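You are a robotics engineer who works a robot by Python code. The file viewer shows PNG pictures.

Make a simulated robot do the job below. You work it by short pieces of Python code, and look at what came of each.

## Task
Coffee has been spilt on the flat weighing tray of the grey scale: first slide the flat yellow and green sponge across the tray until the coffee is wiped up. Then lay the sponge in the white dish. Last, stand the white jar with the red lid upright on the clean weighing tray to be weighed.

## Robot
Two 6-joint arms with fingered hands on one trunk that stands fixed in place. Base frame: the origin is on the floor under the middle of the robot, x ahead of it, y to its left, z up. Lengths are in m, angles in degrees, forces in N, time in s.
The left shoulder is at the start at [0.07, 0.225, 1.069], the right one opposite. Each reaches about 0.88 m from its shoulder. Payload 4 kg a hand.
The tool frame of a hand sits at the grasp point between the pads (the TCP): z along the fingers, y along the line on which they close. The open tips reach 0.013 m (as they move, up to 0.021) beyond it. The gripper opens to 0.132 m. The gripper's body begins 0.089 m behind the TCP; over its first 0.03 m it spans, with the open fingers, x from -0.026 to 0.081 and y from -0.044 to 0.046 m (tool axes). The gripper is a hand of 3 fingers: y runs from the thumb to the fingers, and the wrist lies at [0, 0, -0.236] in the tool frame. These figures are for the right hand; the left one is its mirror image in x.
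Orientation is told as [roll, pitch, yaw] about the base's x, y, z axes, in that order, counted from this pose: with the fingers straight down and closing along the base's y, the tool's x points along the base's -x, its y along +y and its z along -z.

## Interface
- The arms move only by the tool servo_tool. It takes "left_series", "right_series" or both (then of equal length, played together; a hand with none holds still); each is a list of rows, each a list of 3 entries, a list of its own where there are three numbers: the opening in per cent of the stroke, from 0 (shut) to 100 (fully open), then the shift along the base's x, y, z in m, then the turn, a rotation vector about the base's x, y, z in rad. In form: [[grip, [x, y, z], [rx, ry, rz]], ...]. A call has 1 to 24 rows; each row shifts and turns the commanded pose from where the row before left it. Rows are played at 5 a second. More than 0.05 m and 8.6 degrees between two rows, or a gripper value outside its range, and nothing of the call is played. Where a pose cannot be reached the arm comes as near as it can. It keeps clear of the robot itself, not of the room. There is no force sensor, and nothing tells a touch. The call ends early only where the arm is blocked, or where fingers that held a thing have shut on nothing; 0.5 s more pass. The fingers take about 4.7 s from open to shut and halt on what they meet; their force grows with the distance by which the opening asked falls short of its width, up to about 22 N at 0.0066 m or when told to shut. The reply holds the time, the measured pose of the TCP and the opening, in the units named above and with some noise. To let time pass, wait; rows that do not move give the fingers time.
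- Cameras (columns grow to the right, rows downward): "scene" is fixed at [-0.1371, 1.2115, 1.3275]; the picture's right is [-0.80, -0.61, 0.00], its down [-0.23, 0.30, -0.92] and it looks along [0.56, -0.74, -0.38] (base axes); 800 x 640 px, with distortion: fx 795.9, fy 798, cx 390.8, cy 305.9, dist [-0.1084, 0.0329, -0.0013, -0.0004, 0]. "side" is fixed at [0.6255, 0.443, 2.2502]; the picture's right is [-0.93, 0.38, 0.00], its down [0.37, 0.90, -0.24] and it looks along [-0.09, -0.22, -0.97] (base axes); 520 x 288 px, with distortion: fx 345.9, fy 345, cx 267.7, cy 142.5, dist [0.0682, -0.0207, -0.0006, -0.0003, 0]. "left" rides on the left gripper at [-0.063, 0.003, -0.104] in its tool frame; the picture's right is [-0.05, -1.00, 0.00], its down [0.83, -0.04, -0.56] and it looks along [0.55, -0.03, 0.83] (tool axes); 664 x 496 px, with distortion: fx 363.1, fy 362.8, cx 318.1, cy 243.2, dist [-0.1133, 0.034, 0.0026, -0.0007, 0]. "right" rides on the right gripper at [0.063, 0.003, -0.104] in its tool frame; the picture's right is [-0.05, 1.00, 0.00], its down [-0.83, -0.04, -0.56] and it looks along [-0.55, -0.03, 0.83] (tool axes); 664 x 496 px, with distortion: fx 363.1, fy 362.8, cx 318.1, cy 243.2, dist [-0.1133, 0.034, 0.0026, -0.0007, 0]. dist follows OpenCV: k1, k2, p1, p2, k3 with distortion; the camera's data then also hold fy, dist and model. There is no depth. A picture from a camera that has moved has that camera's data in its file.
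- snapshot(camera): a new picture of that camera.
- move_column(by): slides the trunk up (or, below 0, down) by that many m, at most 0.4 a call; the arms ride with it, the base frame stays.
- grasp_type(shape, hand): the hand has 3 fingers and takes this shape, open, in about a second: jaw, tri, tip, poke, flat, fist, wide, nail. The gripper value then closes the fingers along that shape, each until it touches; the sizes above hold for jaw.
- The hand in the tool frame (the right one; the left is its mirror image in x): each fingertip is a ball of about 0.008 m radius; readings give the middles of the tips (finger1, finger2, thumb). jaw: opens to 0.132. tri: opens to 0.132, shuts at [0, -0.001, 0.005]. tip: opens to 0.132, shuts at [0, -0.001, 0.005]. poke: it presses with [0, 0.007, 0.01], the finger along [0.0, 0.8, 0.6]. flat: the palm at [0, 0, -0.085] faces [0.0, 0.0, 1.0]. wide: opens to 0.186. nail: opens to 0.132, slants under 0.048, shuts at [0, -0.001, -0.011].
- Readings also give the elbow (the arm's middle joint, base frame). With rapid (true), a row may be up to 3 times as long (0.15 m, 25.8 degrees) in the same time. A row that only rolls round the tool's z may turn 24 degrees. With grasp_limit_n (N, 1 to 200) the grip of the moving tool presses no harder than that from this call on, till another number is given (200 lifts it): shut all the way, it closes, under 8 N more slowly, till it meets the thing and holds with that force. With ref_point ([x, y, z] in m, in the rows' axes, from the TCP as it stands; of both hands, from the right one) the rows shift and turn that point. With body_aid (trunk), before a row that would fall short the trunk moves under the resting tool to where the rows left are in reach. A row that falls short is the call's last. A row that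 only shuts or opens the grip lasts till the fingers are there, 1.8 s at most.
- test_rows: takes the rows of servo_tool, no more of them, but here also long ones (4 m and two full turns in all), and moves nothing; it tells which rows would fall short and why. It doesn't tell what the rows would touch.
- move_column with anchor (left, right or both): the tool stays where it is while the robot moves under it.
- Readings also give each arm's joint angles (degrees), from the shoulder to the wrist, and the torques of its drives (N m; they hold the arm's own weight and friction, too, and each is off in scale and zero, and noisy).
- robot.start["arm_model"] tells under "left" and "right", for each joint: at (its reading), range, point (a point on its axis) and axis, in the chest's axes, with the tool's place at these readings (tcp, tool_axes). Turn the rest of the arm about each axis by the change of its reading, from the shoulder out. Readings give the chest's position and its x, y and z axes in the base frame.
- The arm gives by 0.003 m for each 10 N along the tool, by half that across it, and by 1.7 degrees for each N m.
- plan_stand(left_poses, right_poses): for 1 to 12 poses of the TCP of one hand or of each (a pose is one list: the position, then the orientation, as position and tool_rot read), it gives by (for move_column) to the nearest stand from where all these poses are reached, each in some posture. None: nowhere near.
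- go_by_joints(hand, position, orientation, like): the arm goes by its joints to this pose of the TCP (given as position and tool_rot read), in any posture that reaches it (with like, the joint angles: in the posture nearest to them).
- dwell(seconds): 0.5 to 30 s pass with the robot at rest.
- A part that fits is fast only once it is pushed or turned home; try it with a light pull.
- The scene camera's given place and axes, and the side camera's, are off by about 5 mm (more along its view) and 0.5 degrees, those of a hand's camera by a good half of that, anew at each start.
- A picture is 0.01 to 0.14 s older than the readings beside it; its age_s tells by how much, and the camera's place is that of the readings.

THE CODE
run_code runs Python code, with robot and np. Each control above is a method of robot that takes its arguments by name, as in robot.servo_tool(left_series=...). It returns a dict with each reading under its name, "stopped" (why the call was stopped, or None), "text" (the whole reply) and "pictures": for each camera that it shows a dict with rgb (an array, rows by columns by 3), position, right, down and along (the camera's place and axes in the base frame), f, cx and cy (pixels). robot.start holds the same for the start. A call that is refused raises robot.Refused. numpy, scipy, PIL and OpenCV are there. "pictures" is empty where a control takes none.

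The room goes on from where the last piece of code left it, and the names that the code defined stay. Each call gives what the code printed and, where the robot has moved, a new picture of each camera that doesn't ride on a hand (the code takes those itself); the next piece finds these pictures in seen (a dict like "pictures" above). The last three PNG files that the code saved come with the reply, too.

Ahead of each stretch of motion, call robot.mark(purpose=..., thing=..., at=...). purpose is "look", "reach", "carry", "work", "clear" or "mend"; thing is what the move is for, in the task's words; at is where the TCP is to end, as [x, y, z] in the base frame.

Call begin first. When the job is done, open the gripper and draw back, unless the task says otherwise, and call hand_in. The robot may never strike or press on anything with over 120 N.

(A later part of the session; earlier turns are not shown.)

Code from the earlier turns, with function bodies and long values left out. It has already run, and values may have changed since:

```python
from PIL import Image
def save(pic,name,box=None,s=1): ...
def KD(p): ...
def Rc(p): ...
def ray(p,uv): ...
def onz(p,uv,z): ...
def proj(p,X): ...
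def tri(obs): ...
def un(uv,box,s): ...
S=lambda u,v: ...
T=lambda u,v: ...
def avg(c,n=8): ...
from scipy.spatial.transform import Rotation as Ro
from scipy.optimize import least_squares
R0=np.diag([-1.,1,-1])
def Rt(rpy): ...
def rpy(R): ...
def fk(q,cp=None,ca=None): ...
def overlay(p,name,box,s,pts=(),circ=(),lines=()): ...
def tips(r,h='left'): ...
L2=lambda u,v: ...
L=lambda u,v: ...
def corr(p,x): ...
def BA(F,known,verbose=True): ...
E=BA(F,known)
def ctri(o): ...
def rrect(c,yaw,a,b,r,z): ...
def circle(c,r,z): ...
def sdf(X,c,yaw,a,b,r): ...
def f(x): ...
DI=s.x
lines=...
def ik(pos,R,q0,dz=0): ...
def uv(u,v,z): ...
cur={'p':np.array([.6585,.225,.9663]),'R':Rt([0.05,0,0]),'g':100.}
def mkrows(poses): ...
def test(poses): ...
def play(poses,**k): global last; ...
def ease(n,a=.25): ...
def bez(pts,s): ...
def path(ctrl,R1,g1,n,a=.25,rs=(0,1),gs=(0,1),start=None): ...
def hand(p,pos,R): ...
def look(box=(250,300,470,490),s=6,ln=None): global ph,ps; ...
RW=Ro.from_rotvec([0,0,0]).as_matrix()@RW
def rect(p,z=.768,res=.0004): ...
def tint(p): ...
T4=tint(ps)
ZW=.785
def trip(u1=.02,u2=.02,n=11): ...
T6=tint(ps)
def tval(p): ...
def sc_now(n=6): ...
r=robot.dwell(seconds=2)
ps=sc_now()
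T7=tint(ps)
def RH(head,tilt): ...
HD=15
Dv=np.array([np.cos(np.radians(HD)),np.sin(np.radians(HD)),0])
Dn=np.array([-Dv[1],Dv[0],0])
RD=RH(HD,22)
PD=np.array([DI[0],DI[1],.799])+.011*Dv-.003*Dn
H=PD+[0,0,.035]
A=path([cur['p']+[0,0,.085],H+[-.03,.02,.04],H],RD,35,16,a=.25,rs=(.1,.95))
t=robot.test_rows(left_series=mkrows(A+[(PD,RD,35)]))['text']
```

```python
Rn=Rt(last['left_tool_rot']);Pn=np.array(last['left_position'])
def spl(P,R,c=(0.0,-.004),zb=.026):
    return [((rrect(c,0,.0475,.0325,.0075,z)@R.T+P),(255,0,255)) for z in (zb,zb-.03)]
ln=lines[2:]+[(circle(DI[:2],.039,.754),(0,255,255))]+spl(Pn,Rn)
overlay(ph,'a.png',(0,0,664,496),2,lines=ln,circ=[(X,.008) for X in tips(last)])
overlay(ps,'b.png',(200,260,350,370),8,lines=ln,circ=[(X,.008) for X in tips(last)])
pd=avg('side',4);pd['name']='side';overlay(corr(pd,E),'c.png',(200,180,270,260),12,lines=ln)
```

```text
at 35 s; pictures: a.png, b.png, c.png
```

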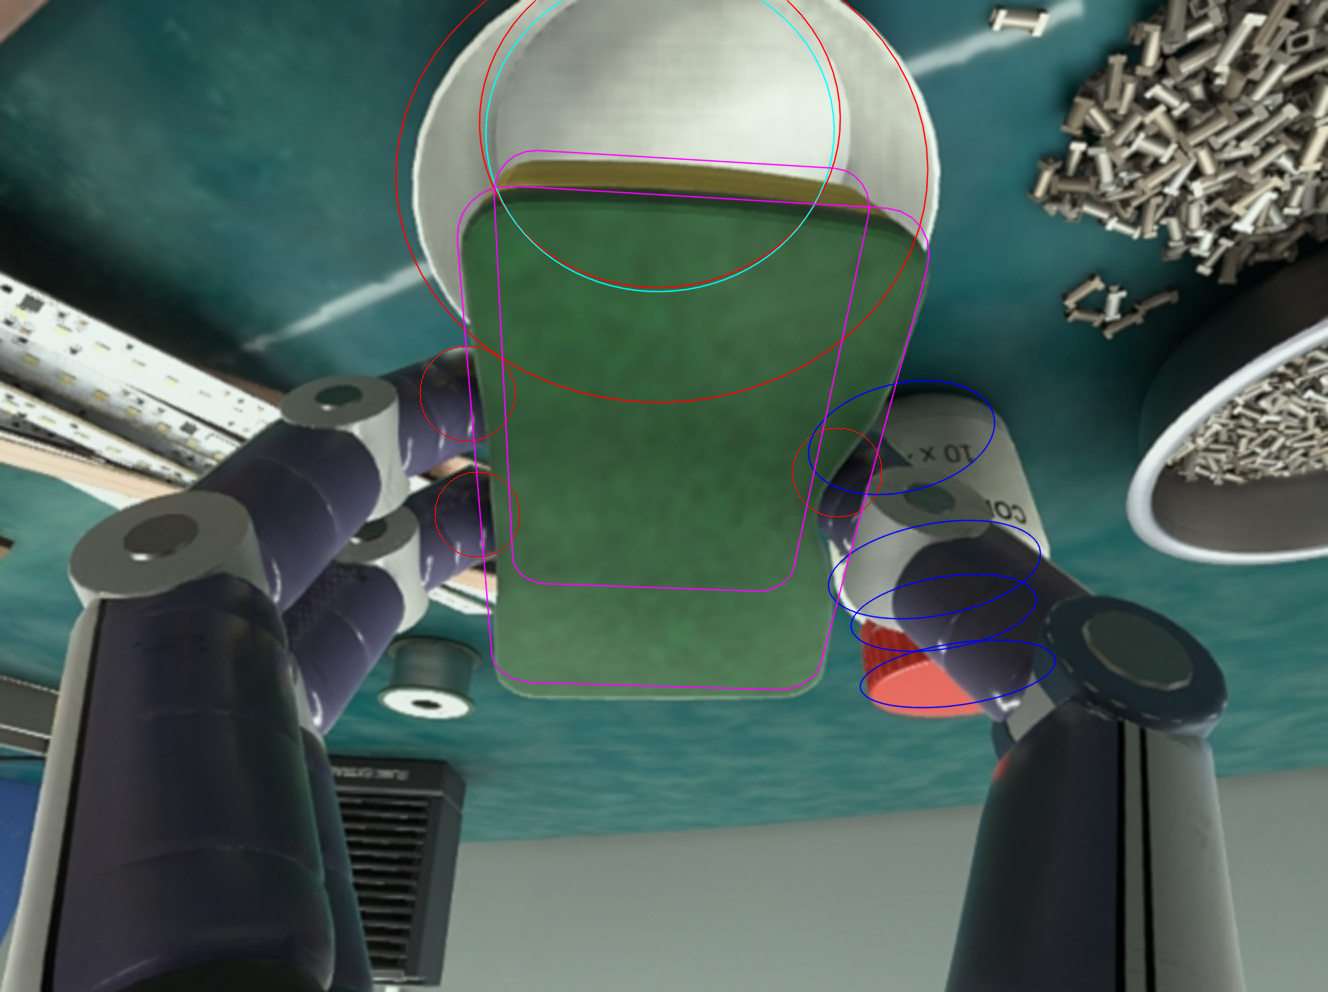

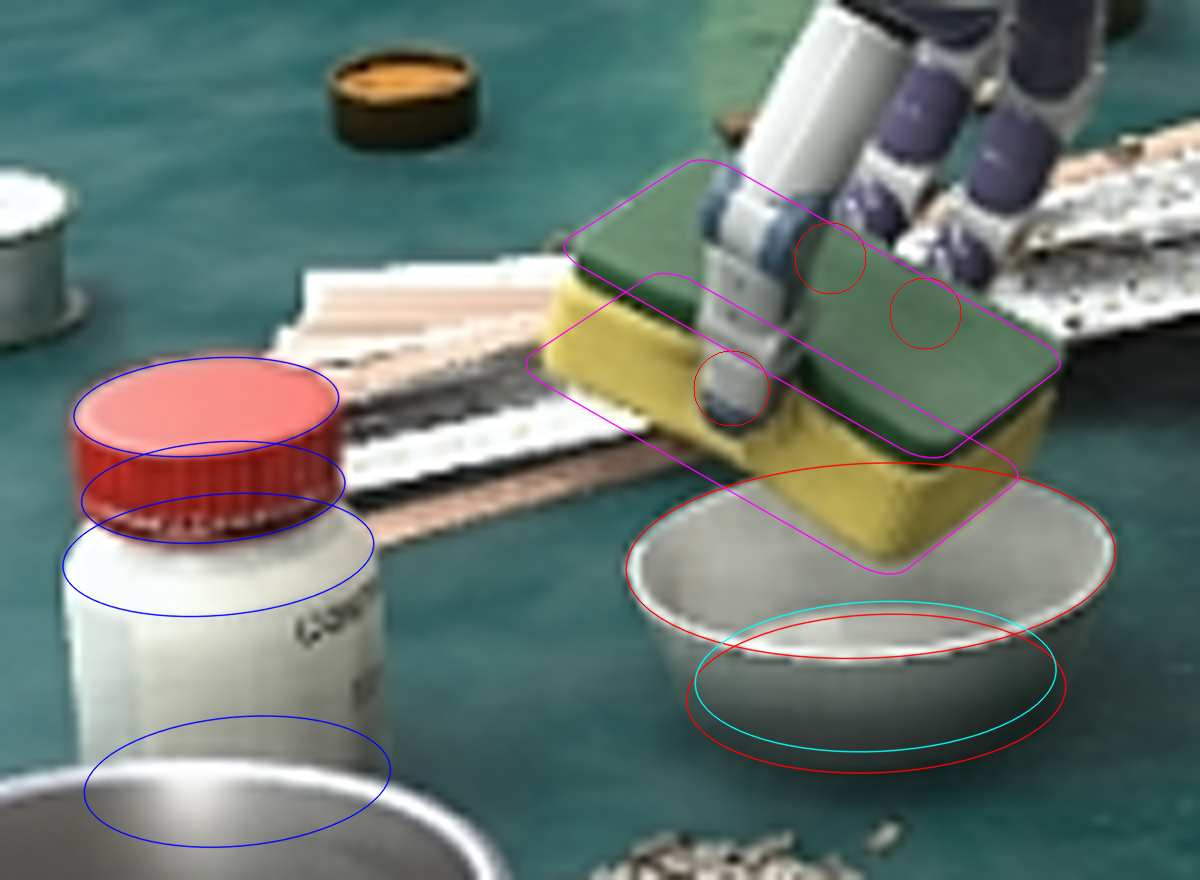

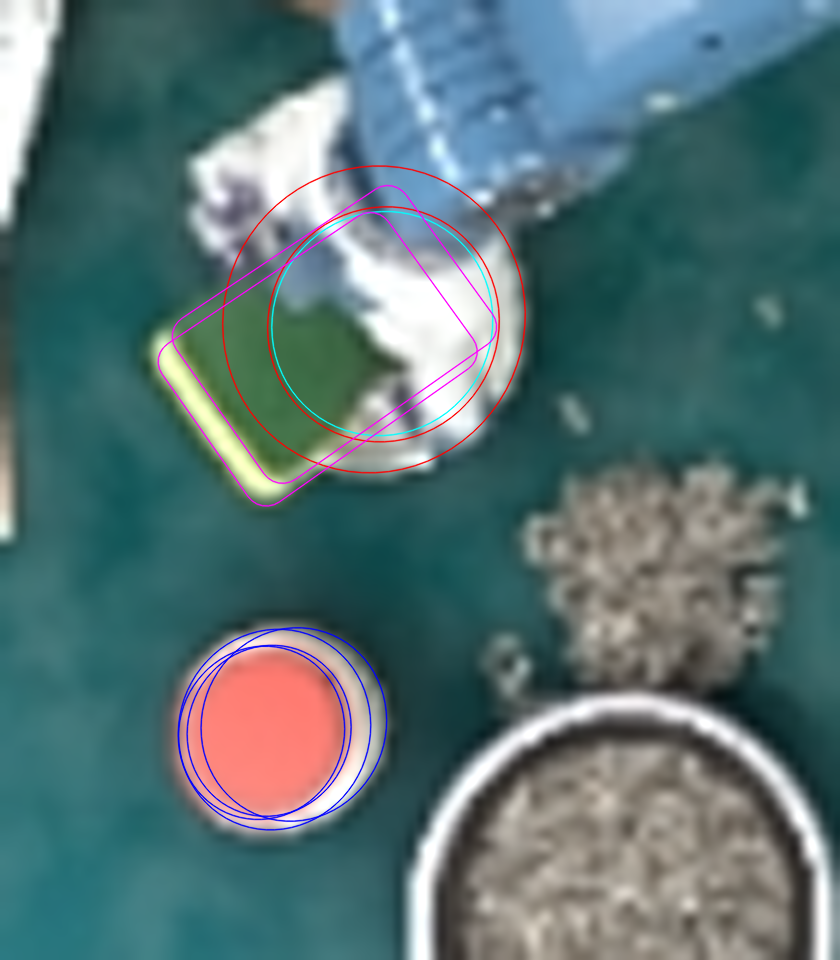

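```python
PD=cur['p']+[0,0,-.038]
play(path([PD],RH(HD,23),35,6,a=.4))
look((200,270,370,390),7)
```

```text
stopped None | cmd [0.7466 0.2995 0.796 ] [   0.   23. -165.]
t: 37.1
left_position: [0.7474, 0.3008, 0.7985]
left_tool_rot: [0.2, 22.4, -165.2]
left_opening: 0.0457
left_shape: jaw
left_fingertips: [[-0.0121, 0.0308, 0.0053], [0.0127, 0.0308, 0.0051], [0.0005, -0.0338, 0.0054]]
left_joint angles: [117.9, 6.2, 0.0, 64.0, -11.5, -31.0, -72.6]
left_joint torques: [19.08, -1.33, 0.25, -5.22, -0.05, 0.48, -0.02]
left_elbow: [0.3668, 0.2566, 1.1926]
left joints allow a turn about the tool's z of: [100.0, -240.0]
trunk travel left (down, up): [-0.602, 0.238]
chest position: [0.0201, 0.0015, 1.0682]
chest axes: [[0.9998, 0.0, -0.0193], [0.0, 1.0, 0.0], [0.0193, 0.0, 0.9998]]
at 37 s; pictures: scene, side, a.png, b.png
```

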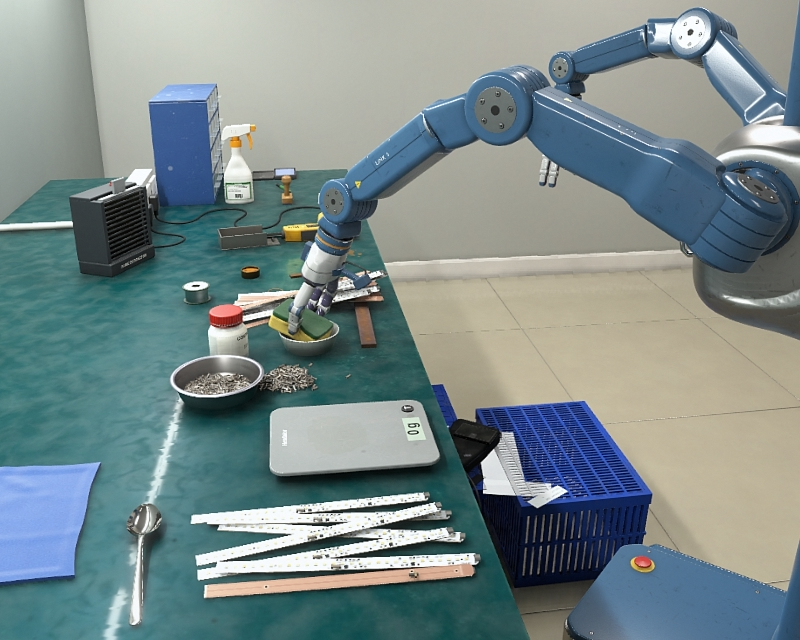

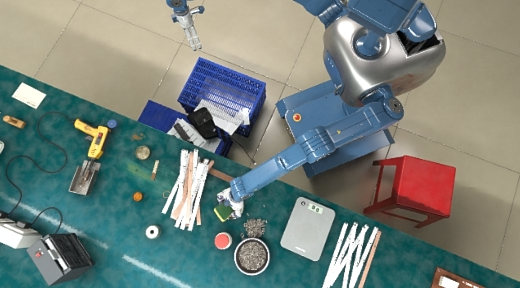

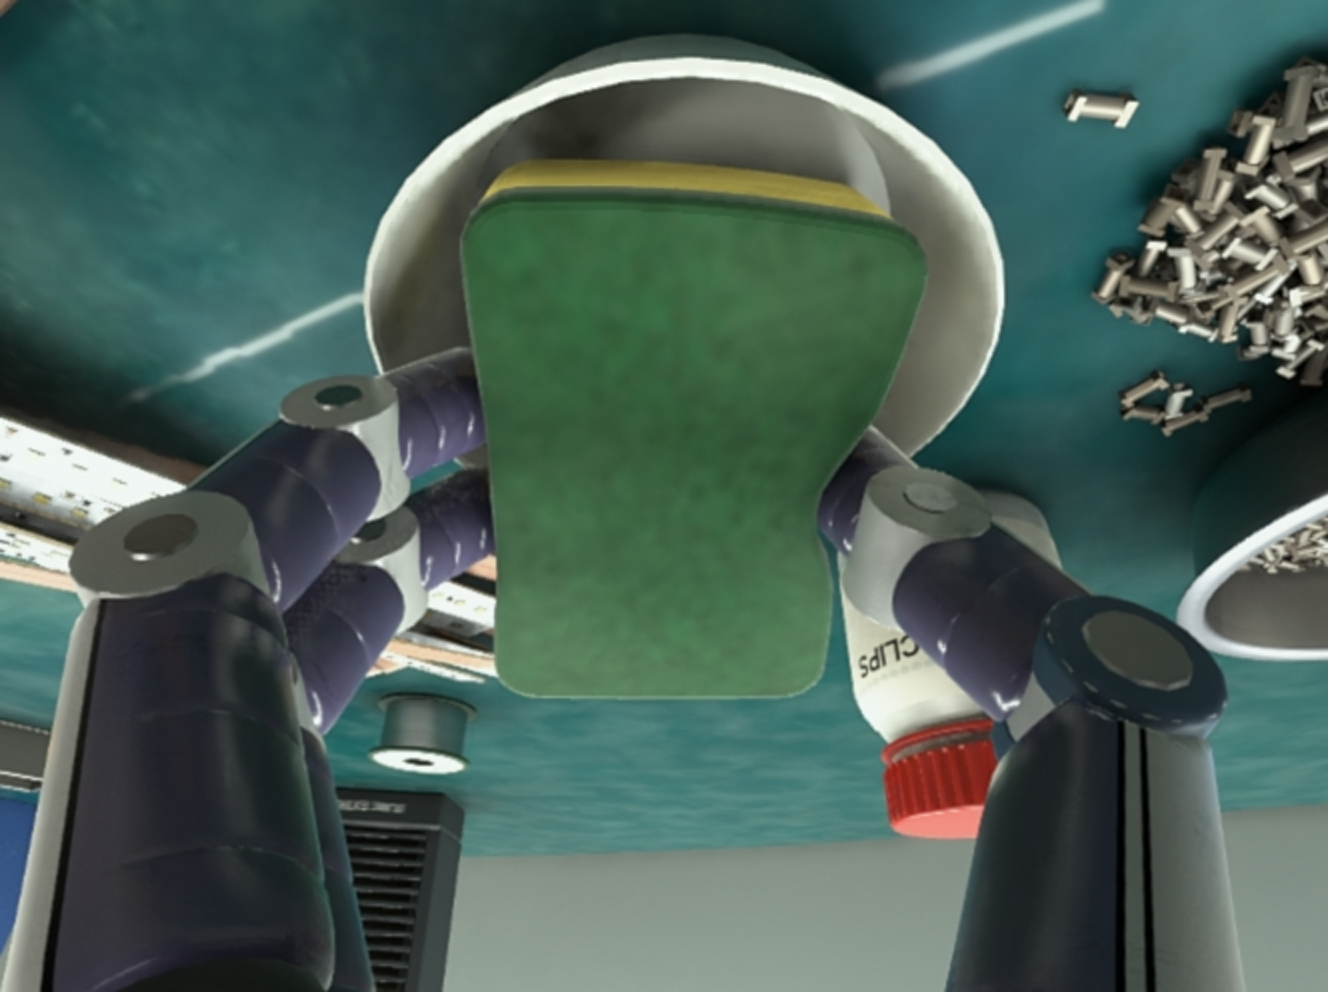

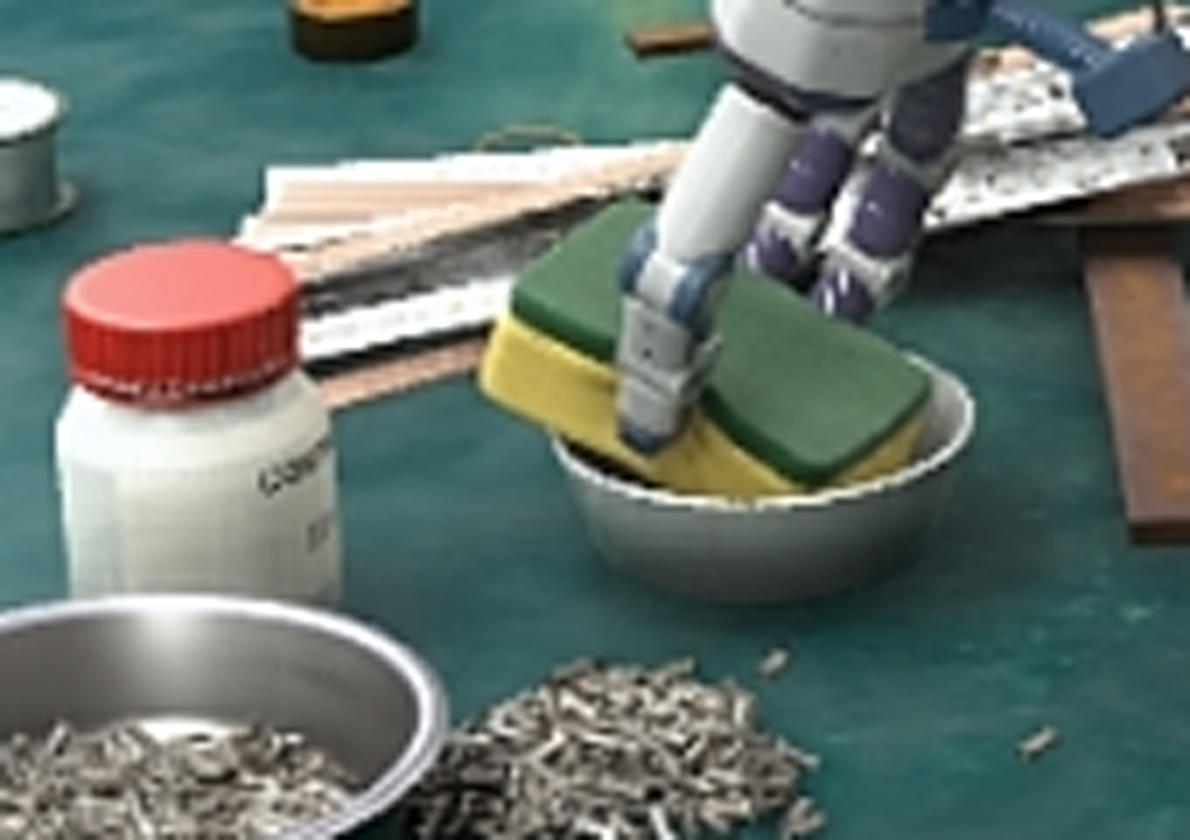

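```python
pts=[S(80,400),S(456,372),S(290,297),S(250,472),S(150,322),S(410,322),S(130,452),S(400,438),T(238,640),T(490,640),T(364,508),T(364,773)]
s=least_squares(lambda x:[(np.linalg.norm(onz(corr(p,E),u,x[3])[:2]-x[:2])-x[2])*1000 for p,u in pts],[.727,.516,.073,.782]);print(s.x,s.fun.round(1));BW=s.x
JAR=np.array([.8114,.4153]) 
Rn=Rt(last['left_tool_rot']);Pn=np.array(last['left_position'])
SPc=Pn+Rn@[0.001,-.002,.009];SPR=Rn
def clear(head,tilt,zg,op=.082):
    R=RH(head,tilt);P=np.r_[JAR,zg]-R[:,2]*.005;h=op/2+.009;o=[]
    for x,sg in [(-.012,1),(.012,1),(0,-1)]:
        k=np.array([[x,sg*h,.005,.008],[x,sg*(h+.006),-.016,.012],[x,sg*(h+.007),-.05,.012],[x,sg*.035,-.09,.012]])
        C=np.vstack([np.linspace(a,b,12) for a,b in zip(k,k[1:])]);X=C[:,:3]@R.T+P
        q=np.abs((X-SPc)@SPR)-[.0475,.0325,.015];ds=np.linalg.norm(np.maximum(q,0),axis=1)-C[:,3]
        db=np.hypot(np.linalg.norm(X[:,:2]-BW[:2],axis=1)-BW[2]+.002,X[:,2]-BW[3])-C[:,3]-.002
        o.append((ds.min(),db.min()))
    q,e=ik(P,R,[110,16,0,49,-10,-25,-84])
    return (np.min(o,0)*1000).round(1),q.round(0),round(e,3)
for tilt in [28,32]:
    for head in [5,10,15,20,25,30]: print(tilt,head,*clear(head,tilt,.791))
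for head in [55,60,65,70,80]:
    R=RH(head,30);P=uv(.018,0,.809)-R[:,2]*.005
    print(head,ik(P,R,[150,50,0,110,-100,-60,20]),ik(P+[0,0,.05],R,[150,50,0,110,-100,-60,20]))
```

```text
[0.7258 0.5151 0.0721 0.7834] [-2.4 -0.4  1.3  1.6  3.2 -3.1 -1.9  2.6  0.2 -0.1 -0.7 -0.2]
28 5 [ 0.3 13.9] [  98.   17.    0.   25.    5.  -44. -105.] 0.0
28 10 [ 1.4 11.5] [ 99.  16.   0.  27.   1. -43. -97.] 0.0
28 15 [4.6 9.4] [ 99.  15.   0.  28.  -3. -42. -89.] 0.0
28 20 [8.8 7.5] [ 99.  14.   0.  27.  -7. -43. -81.] 0.0
28 25 [13.4  6. ] [ 98.  13.   0.  25. -10. -45. -73.] 0.0
28 30 [17.9  4.8] [ 96.  12.   0.  20. -12. -48. -66.] 0.0
32 5 [-1.  13.2] [ 104.   18.    0.   38.    6.  -33. -107.] 0.0
32 10 [-1.3 10.9] [105.  17.   0.  39.   0. -32. -97.] 0.0
32 15 [1. 9.] [105.  16.   0.  40.  -6. -31. -87.] 0.0
32 20 [5.  7.3] [104.  15.   0.  39. -11. -32. -77.] 0.0
32 25 [9.3 5.9] [104.  13.   0.  38. -16. -34. -68.] 0.0
32 30 [13.6  4.8] [103.  12.   0.  36. -20. -36. -60.] 0.0
55 (array([ 162.9713,   74.1901,    0.    ,  118.349 , -117.6434,  -67.3663,    7.9095]), np.float64(1.7318644899065605e-10)) (array([ 170.    ,   71.1947,    0.    ,  118.4024, -110.2741,  -71.9282,    3.9218]), np.float64(0.024927324955049273))
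60 (array([ 158.0135,   65.2622,    0.    ,  117.2723, -113.2622,  -62.6114,   16.5599]), np.float64(9.775909027562153e-15)) (array([ 167.999 ,   67.6337,    0.    ,  117.9801, -108.3241,  -70.0621,    9.6441]), np.float64(6.15794179567103e-11))
65 (array([ 154.566 ,   58.8554,    0.    ,  115.9651, -109.2022,  -59.8624,   23.0663]), np.float64(1.246786028141158e-14)) (array([ 163.9471,   60.5728,    0.    ,  116.6684, -104.019 ,  -66.4047,   16.1714]), np.float64(2.706245657855395e-09))
70 (array([ 151.8146,   53.7214,    0.    ,  114.4411, -105.0249,  -58.049 ,   28.2136]), np.float64(7.994049959852978e-12)) (array([160.7703,  55.0747,   0.    , 115.1395, -99.8952, -64.0897,  21.4085]), np.float64(2.765752285592648e-15))
80 (array([147.4117,  45.8627,   0.    , 110.8027, -96.1429, -56.1241,  35.5893]), np.float64(1.1240213494737074e-09)) (array([155.7217,  46.8005,   0.    , 111.4915, -91.5631, -61.721 ,  29.2422]), np.float64(1.7103196141056939e-15))
at 37 s; pictures: none, as the robot has not moved
```

```python
RJ=RH(21,30);PJ=np.r_[JAR,.791]-RJ[:,2]*.005
PRE=PJ-RJ[:,2]*.075
rel=[(cur['p'],cur['R'],56)]
A=path([cur['p']+[-.012,-.002,.07],PRE+[-.012,-.05,.025],PRE],RJ,64,11,a=.3,gs=(0,.3),rs=(.2,1),start=rel[-1])
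t=robot.test_rows(left_series=mkrows(rel+A+path([PJ],RJ,64,4,start=A[-1])))['text'];print(t)
if 'every row is in reach' in t:
    robot.mark(purpose='clear',thing='sponge in the white dish',at=cur['p'].tolist())
    play(rel)
    robot.mark(purpose='reach',thing='white jar with the red lid',at=PJ.tolist())
    play(A)
    look((170,250,370,410),7,lines[2:]+[(circle(BW[:2],BW[2],BW[3]),(0,255,0))])
```

```text
left hand would fall short: row 16 (row 16: the arm is stretched; short by 0.011 m and 0.0 degrees; no clear posture reaches the last pose from here; it does with the tool turned by [11.0, -28.0, 0.0] degrees about the base axes; with body_aid the robot looks for a place from which the rows are in reach)
left fingertips at the last pose, as now bent (base frame): [[0.814, 0.383, 0.787], [0.833, 0.39, 0.799], [0.8, 0.447, 0.793]]
at 37 s; pictures: scene, side
```

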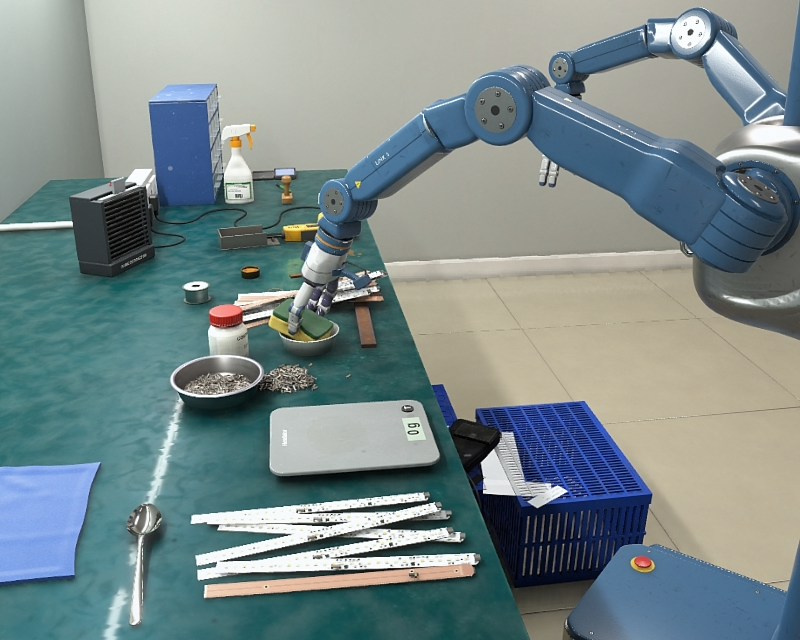

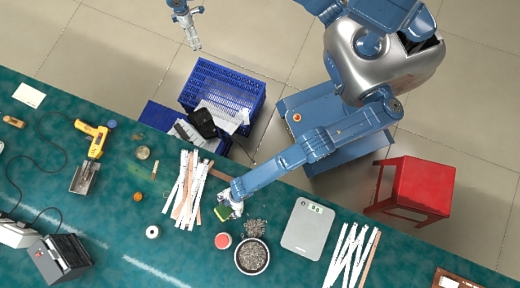

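```python
print(ik(Pn,Rn,last['left_joint angles']),last['left_joint angles'])
for tilt,head in [(33,23),(34,24),(35,25),(36,25),(38,26)]:
    R=RH(head,tilt);P_=np.r_[JAR,.792]-R[:,2]*.005
    R2=RH(68,tilt);P2=uv(.018,0,.81)-R2[:,2]*.005
    seq=[(cur['p']+[0,0,.06],cur['R']),(P_-R[:,2]*.075,R),(P_,R),(P_+[-.005,0,.06],R),(P2+[0,0,.05],R2),(P2,R2)]
    rows=[];p,Q=cur['p'],cur['R']
    for a,b in seq:
        rows.append([60,(a-p).tolist(),Ro.from_matrix(b@Q.T).as_rotvec().tolist()]);p,Q=a,b
    print(tilt,head,*clear(head,tilt,.792),robot.test_rows(left_series=rows)['text'].split('\n')[0])
```

```text
(array([117.9246,   6.3642,   0.    ,  63.9682, -11.5659, -30.9628, -72.6958]), np.float64(6.114931727151924e-15)) [117.9, 6.2, 0.0, 64.0, -11.5, -31.0, -72.6]
33 23 [7.2 7. ] [105.  14.   0.  41. -16. -31. -70.] 0.0 every row is in reach
34 24 [7.  6.7] [106.  14.   0.  43. -19. -29. -67.] 0.0 every row is in reach
35 25 [6.8 6.4] [106.  13.   0.  44. -22. -27. -63.] 0.0 every row is in reach
36 25 [5.8 6.4] [107.  13.   0.  46. -24. -25. -60.] 0.0 every row is in reach
38 26 [4.4 6.1] [108.  13.   0.  49. -31. -22. -53.] 0.0 every row is in reach
at 37 s; pictures: scene, side
```

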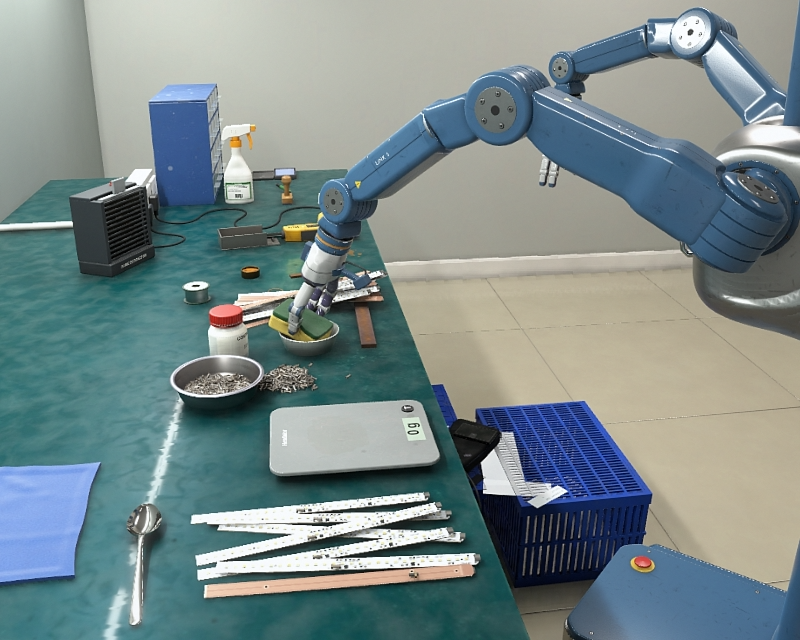

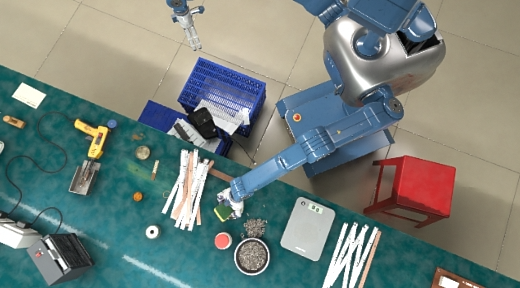

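```python
RJ=RH(25,35);PJ=np.r_[JAR,.792]-RJ[:,2]*.005
PRE=PJ-RJ[:,2]*.075
def hclear(P,R,op):
    h=op/2+.009;o=[]
    for x,sg in [(-.012,1),(.012,1),(0,-1)]:
        k=np.array([[x,sg*h,.005,.008],[x,sg*(h+.006),-.016,.012],[x,sg*(h+.007),-.05,.012],[x,sg*.035,-.09,.012]])
        C=np.vstack([np.linspace(a,b,12) for a,b in zip(k,k[1:])]);X=C[:,:3]@R.T+P
        q=np.abs((X-SPc)@SPR)-[.0475,.0325,.015];ds=np.linalg.norm(np.maximum(q,0),axis=1)-C[:,3]
        db=np.hypot(np.linalg.norm(X[:,:2]-BW[:2],axis=1)-BW[2]+.002,X[:,2]-BW[3])-C[:,3]-.002
        rr=np.linalg.norm(X[:,:2]-JAR,axis=1)
        dj=np.minimum(np.hypot(np.maximum(rr-.028,0),np.maximum(X[:,2]-.836,0)),np.hypot(np.maximum(rr-.033,0),np.maximum(X[:,2]-.805,0)))-C[:,3]
        o.append((ds.min(),db.min(),dj.min()))
    return (np.min(o,0)*1000).round(1)
rel=[(cur['p'],cur['R'],57)]
A=path([cur['p']+[-.016,-.003,.075],PRE+[-.012,-.05,.025],PRE],RJ,64,11,a=.3,gs=(0,.3),rs=(.2,1),start=rel[-1])
cl=np.array([hclear(p,R,g*.00132-.002) for p,R,g in A]);print(cl)
t=robot.test_rows(left_series=mkrows(rel+A+path([PJ],RJ,64,4,start=A[-1])))['text'];print(t)
if 'every row is in reach' in t and cl.min()>1.5:
    robot.mark(purpose='clear',thing='sponge in the white dish',at=cur['p'].tolist())
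    play(rel)
    robot.mark(purpose='reach',thing='white jar with the red lid',at=PJ.tolist())
    play(A)
    look((170,250,370,410),7,lines[2:]+[(circle(BW[:2],BW[2],BW[3]),(0,255,0))])
```

```text
[[ 2.4 87.7 62.6]
 [ 3.8 89.9 63.4]
 [12.4 92.8 64.4]
 [23.9 94.5 65.3]
 [32.9 95.2 60.1]
 [36.9 91.2 52.9]
 [34.1 83.6 44.9]
 [26.9 74.2 38.1]
 [21.  66.6 34.8]
 [17.7 61.9 34. ]
 [16.8 60.4 32.4]]
every row is in reach
left fingertips at the last pose, as now bent (base frame): [[0.816, 0.383, 0.787], [0.834, 0.392, 0.801], [0.798, 0.446, 0.794]]
stopped None | cmd [0.7466 0.2995 0.796 ] [   0.   23. -165.]
t: 38.0
left_position: [0.7482, 0.3004, 0.7998]
left_tool_rot: [0.2, 22.4, -165.2]
left_opening: 0.076
left_shape: jaw
left_fingertips: [[-0.0115, 0.0453, 0.0058], [0.0117, 0.0457, 0.005], [0.0001, -0.0468, 0.005]]
left_joint angles: [117.9, 6.2, 0.0, 64.0, -11.5, -31.1, -72.6]
left_joint torques: [19.26, -1.14, 0.28, -5.25, 0.04, 0.35, -0.06]
left_elbow: [0.3668, 0.2566, 1.1926]
left joints allow a turn about the tool's z of: [100.0, -240.0]
trunk travel left (down, up): [-0.602, 0.238]
chest position: [0.02, 0.0015, 1.0682]
chest axes: [[0.9998, 0.0, -0.0192], [0.0, 1.0, 0.0], [0.0192, 0.0, 0.9998]]
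stopped None | cmd [0.7698 0.3959 0.8575] [  -0.   35. -155.]
t: 40.6
left_position: [0.7714, 0.397, 0.8603]
left_tool_rot: [-0.2, 34.1, -155.0]
left_opening: 0.0834
left_shape: jaw
left_fingertips: [[-0.0124, 0.0504, 0.0059], [0.0133, 0.0505, 0.0047], [0.0008, -0.0518, 0.0042]]
left_joint angles: [122.8, 13.7, 0.0, 64.9, -32.8, -25.5, -52.9]
left_joint torques: [18.49, -2.09, 0.38, -5.35, -0.2, 0.55, -0.05]
left_elbow: [0.351, 0.3012, 1.2132]
left joints allow a turn about the tool's z of: [110.0, -230.0]
trunk travel left (down, up): [-0.602, 0.238]
chest position: [0.0201, 0.0015, 1.0682]
chest axes: [[0.9998, 0.0, -0.0193], [0.0, 1.0, 0.0], [0.0193, 0.0, 0.9998]]
code5:16: RuntimeWarning: invalid value encountered in cast
  cv2.polylines(im,[(f(Ls)*16).round().astype(np.int32)],False,c,1,cv2.LINE_AA,4)
at 41 s; pictures: scene, side, a.png, b.png
```

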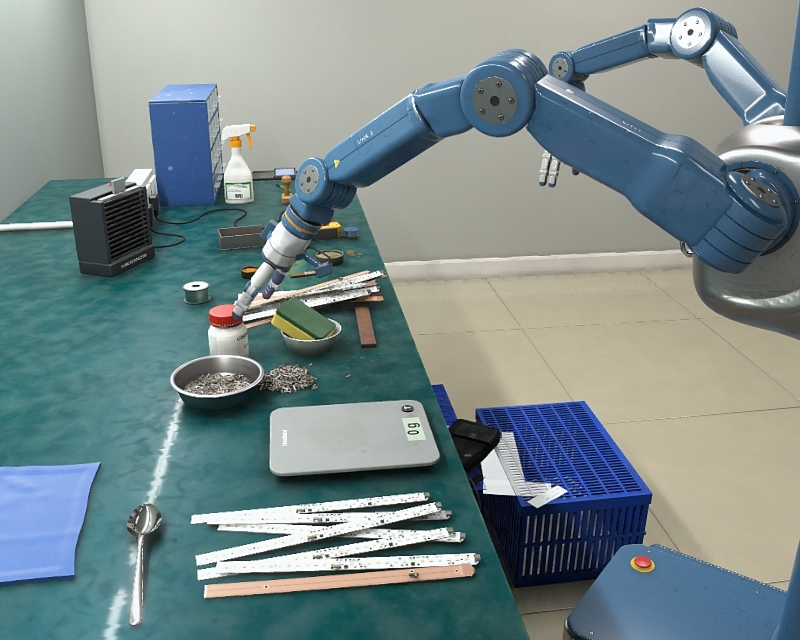

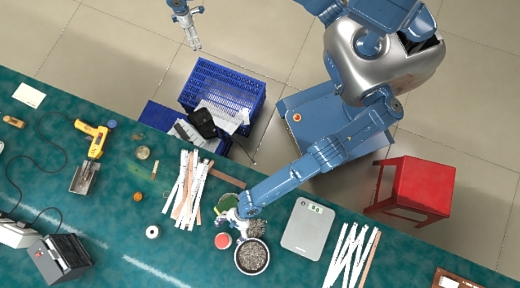

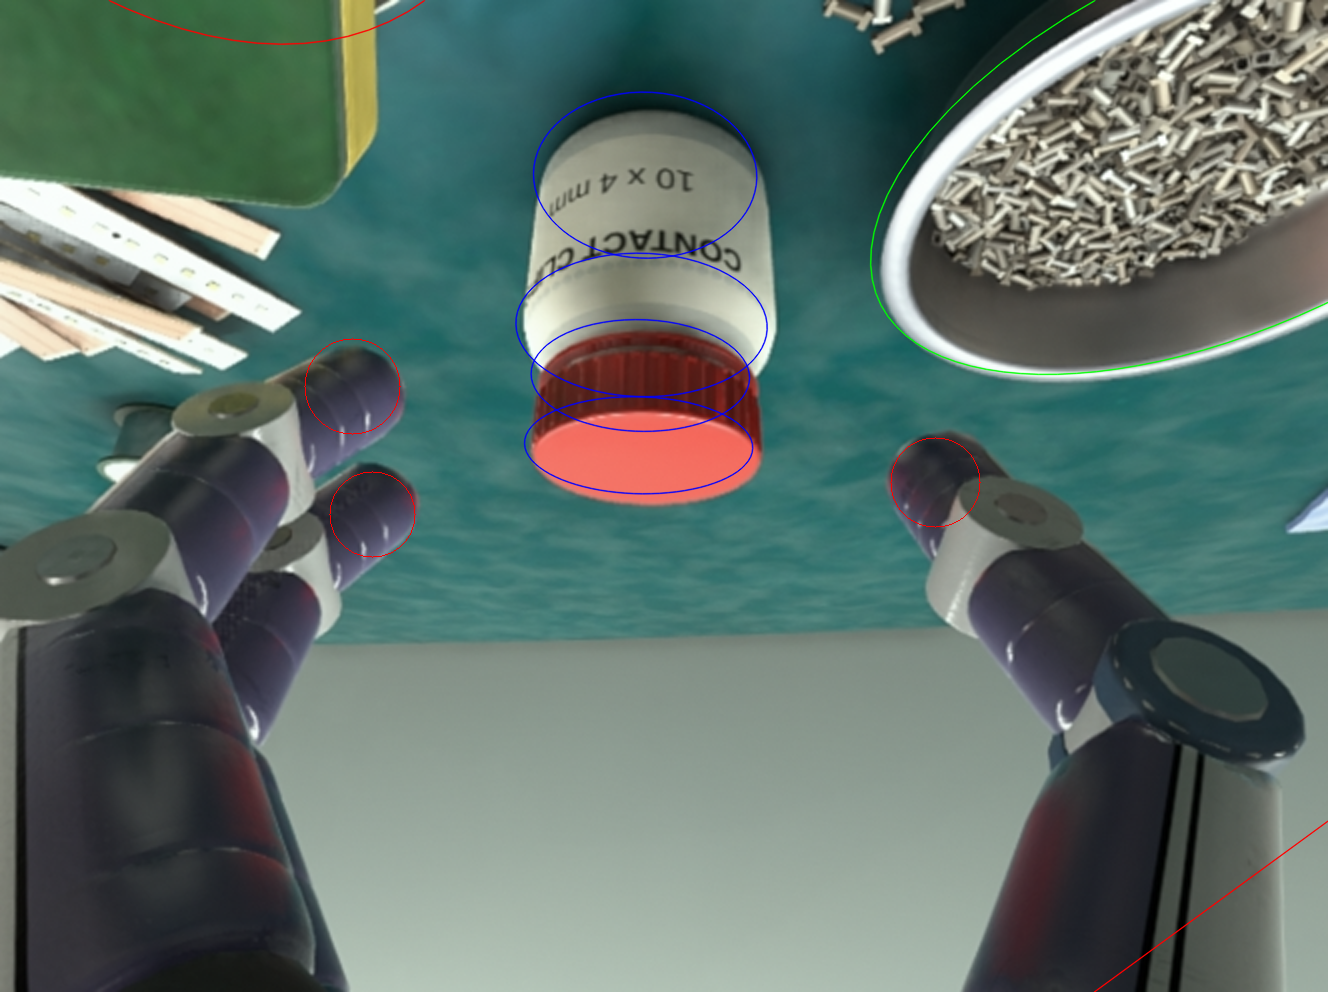

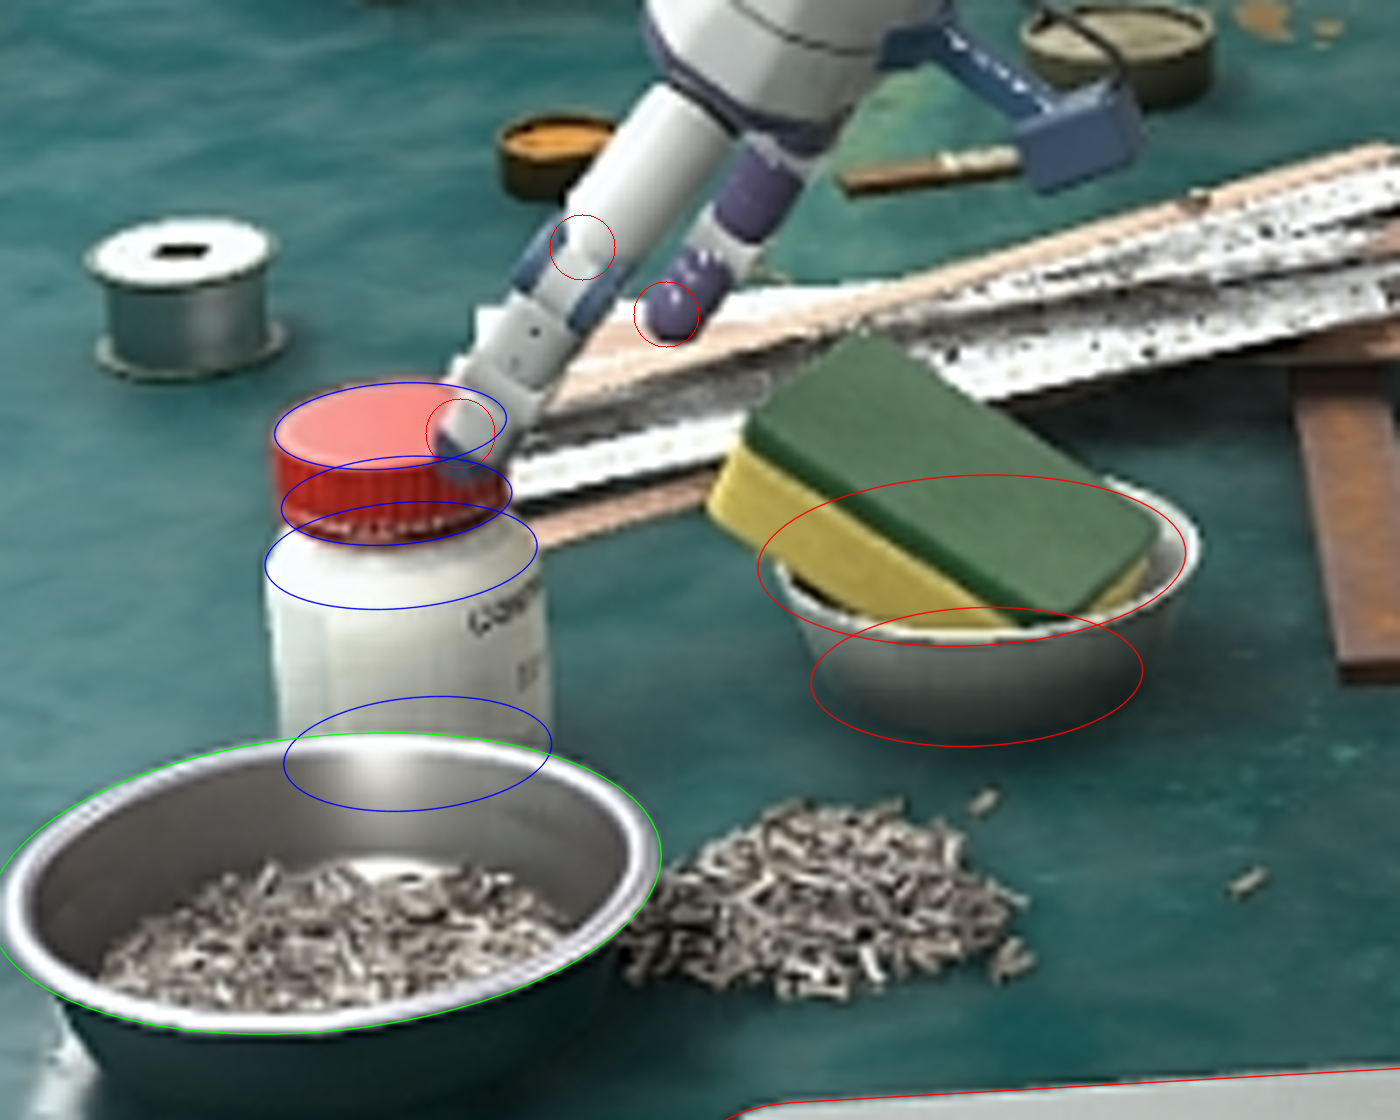

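```python
nJ=np.array([-np.sin(np.radians(25)),np.cos(np.radians(25)),0])
PJ2=PJ+.0012*nJ+[0,0,-.0005]
A=path([PJ2],RJ,63,7,a=.35)
play(A+[(PJ2,RJ,0)],grasp_limit_n=14)
look((170,250,370,410),7,lines[4:8])
```

```text
stopped None | cmd [0.8083 0.4152 0.7956] [   0.   35. -155.]
t: 45.0
left_position: [0.8094, 0.4154, 0.7974]
left_tool_rot: [0.1, 34.2, -155.2]
left_opening: 0.0548
left_shape: jaw
left_fingertips: [[-0.0111, 0.0254, 0.0041], [0.0117, 0.0267, 0.0052], [0.0, -0.0459, 0.0039]]
left_joint angles: [105.8, 13.6, 0.0, 42.9, -19.7, -28.9, -64.8]
left_joint torques: [19.98, -1.76, 0.1, -5.87, 0.04, 0.53, -0.06]
left_elbow: [0.381, 0.3008, 1.1254]
left joints allow a turn about the tool's z of: [100.0, -240.0]
trunk travel left (down, up): [-0.602, 0.238]
chest position: [0.0202, 0.0014, 1.0682]
chest axes: [[0.9998, 0.0, -0.0193], [0.0, 1.0, 0.0], [0.0193, 0.0, 0.9998]]
at 45 s; pictures: scene, side, a.png, b.png
```

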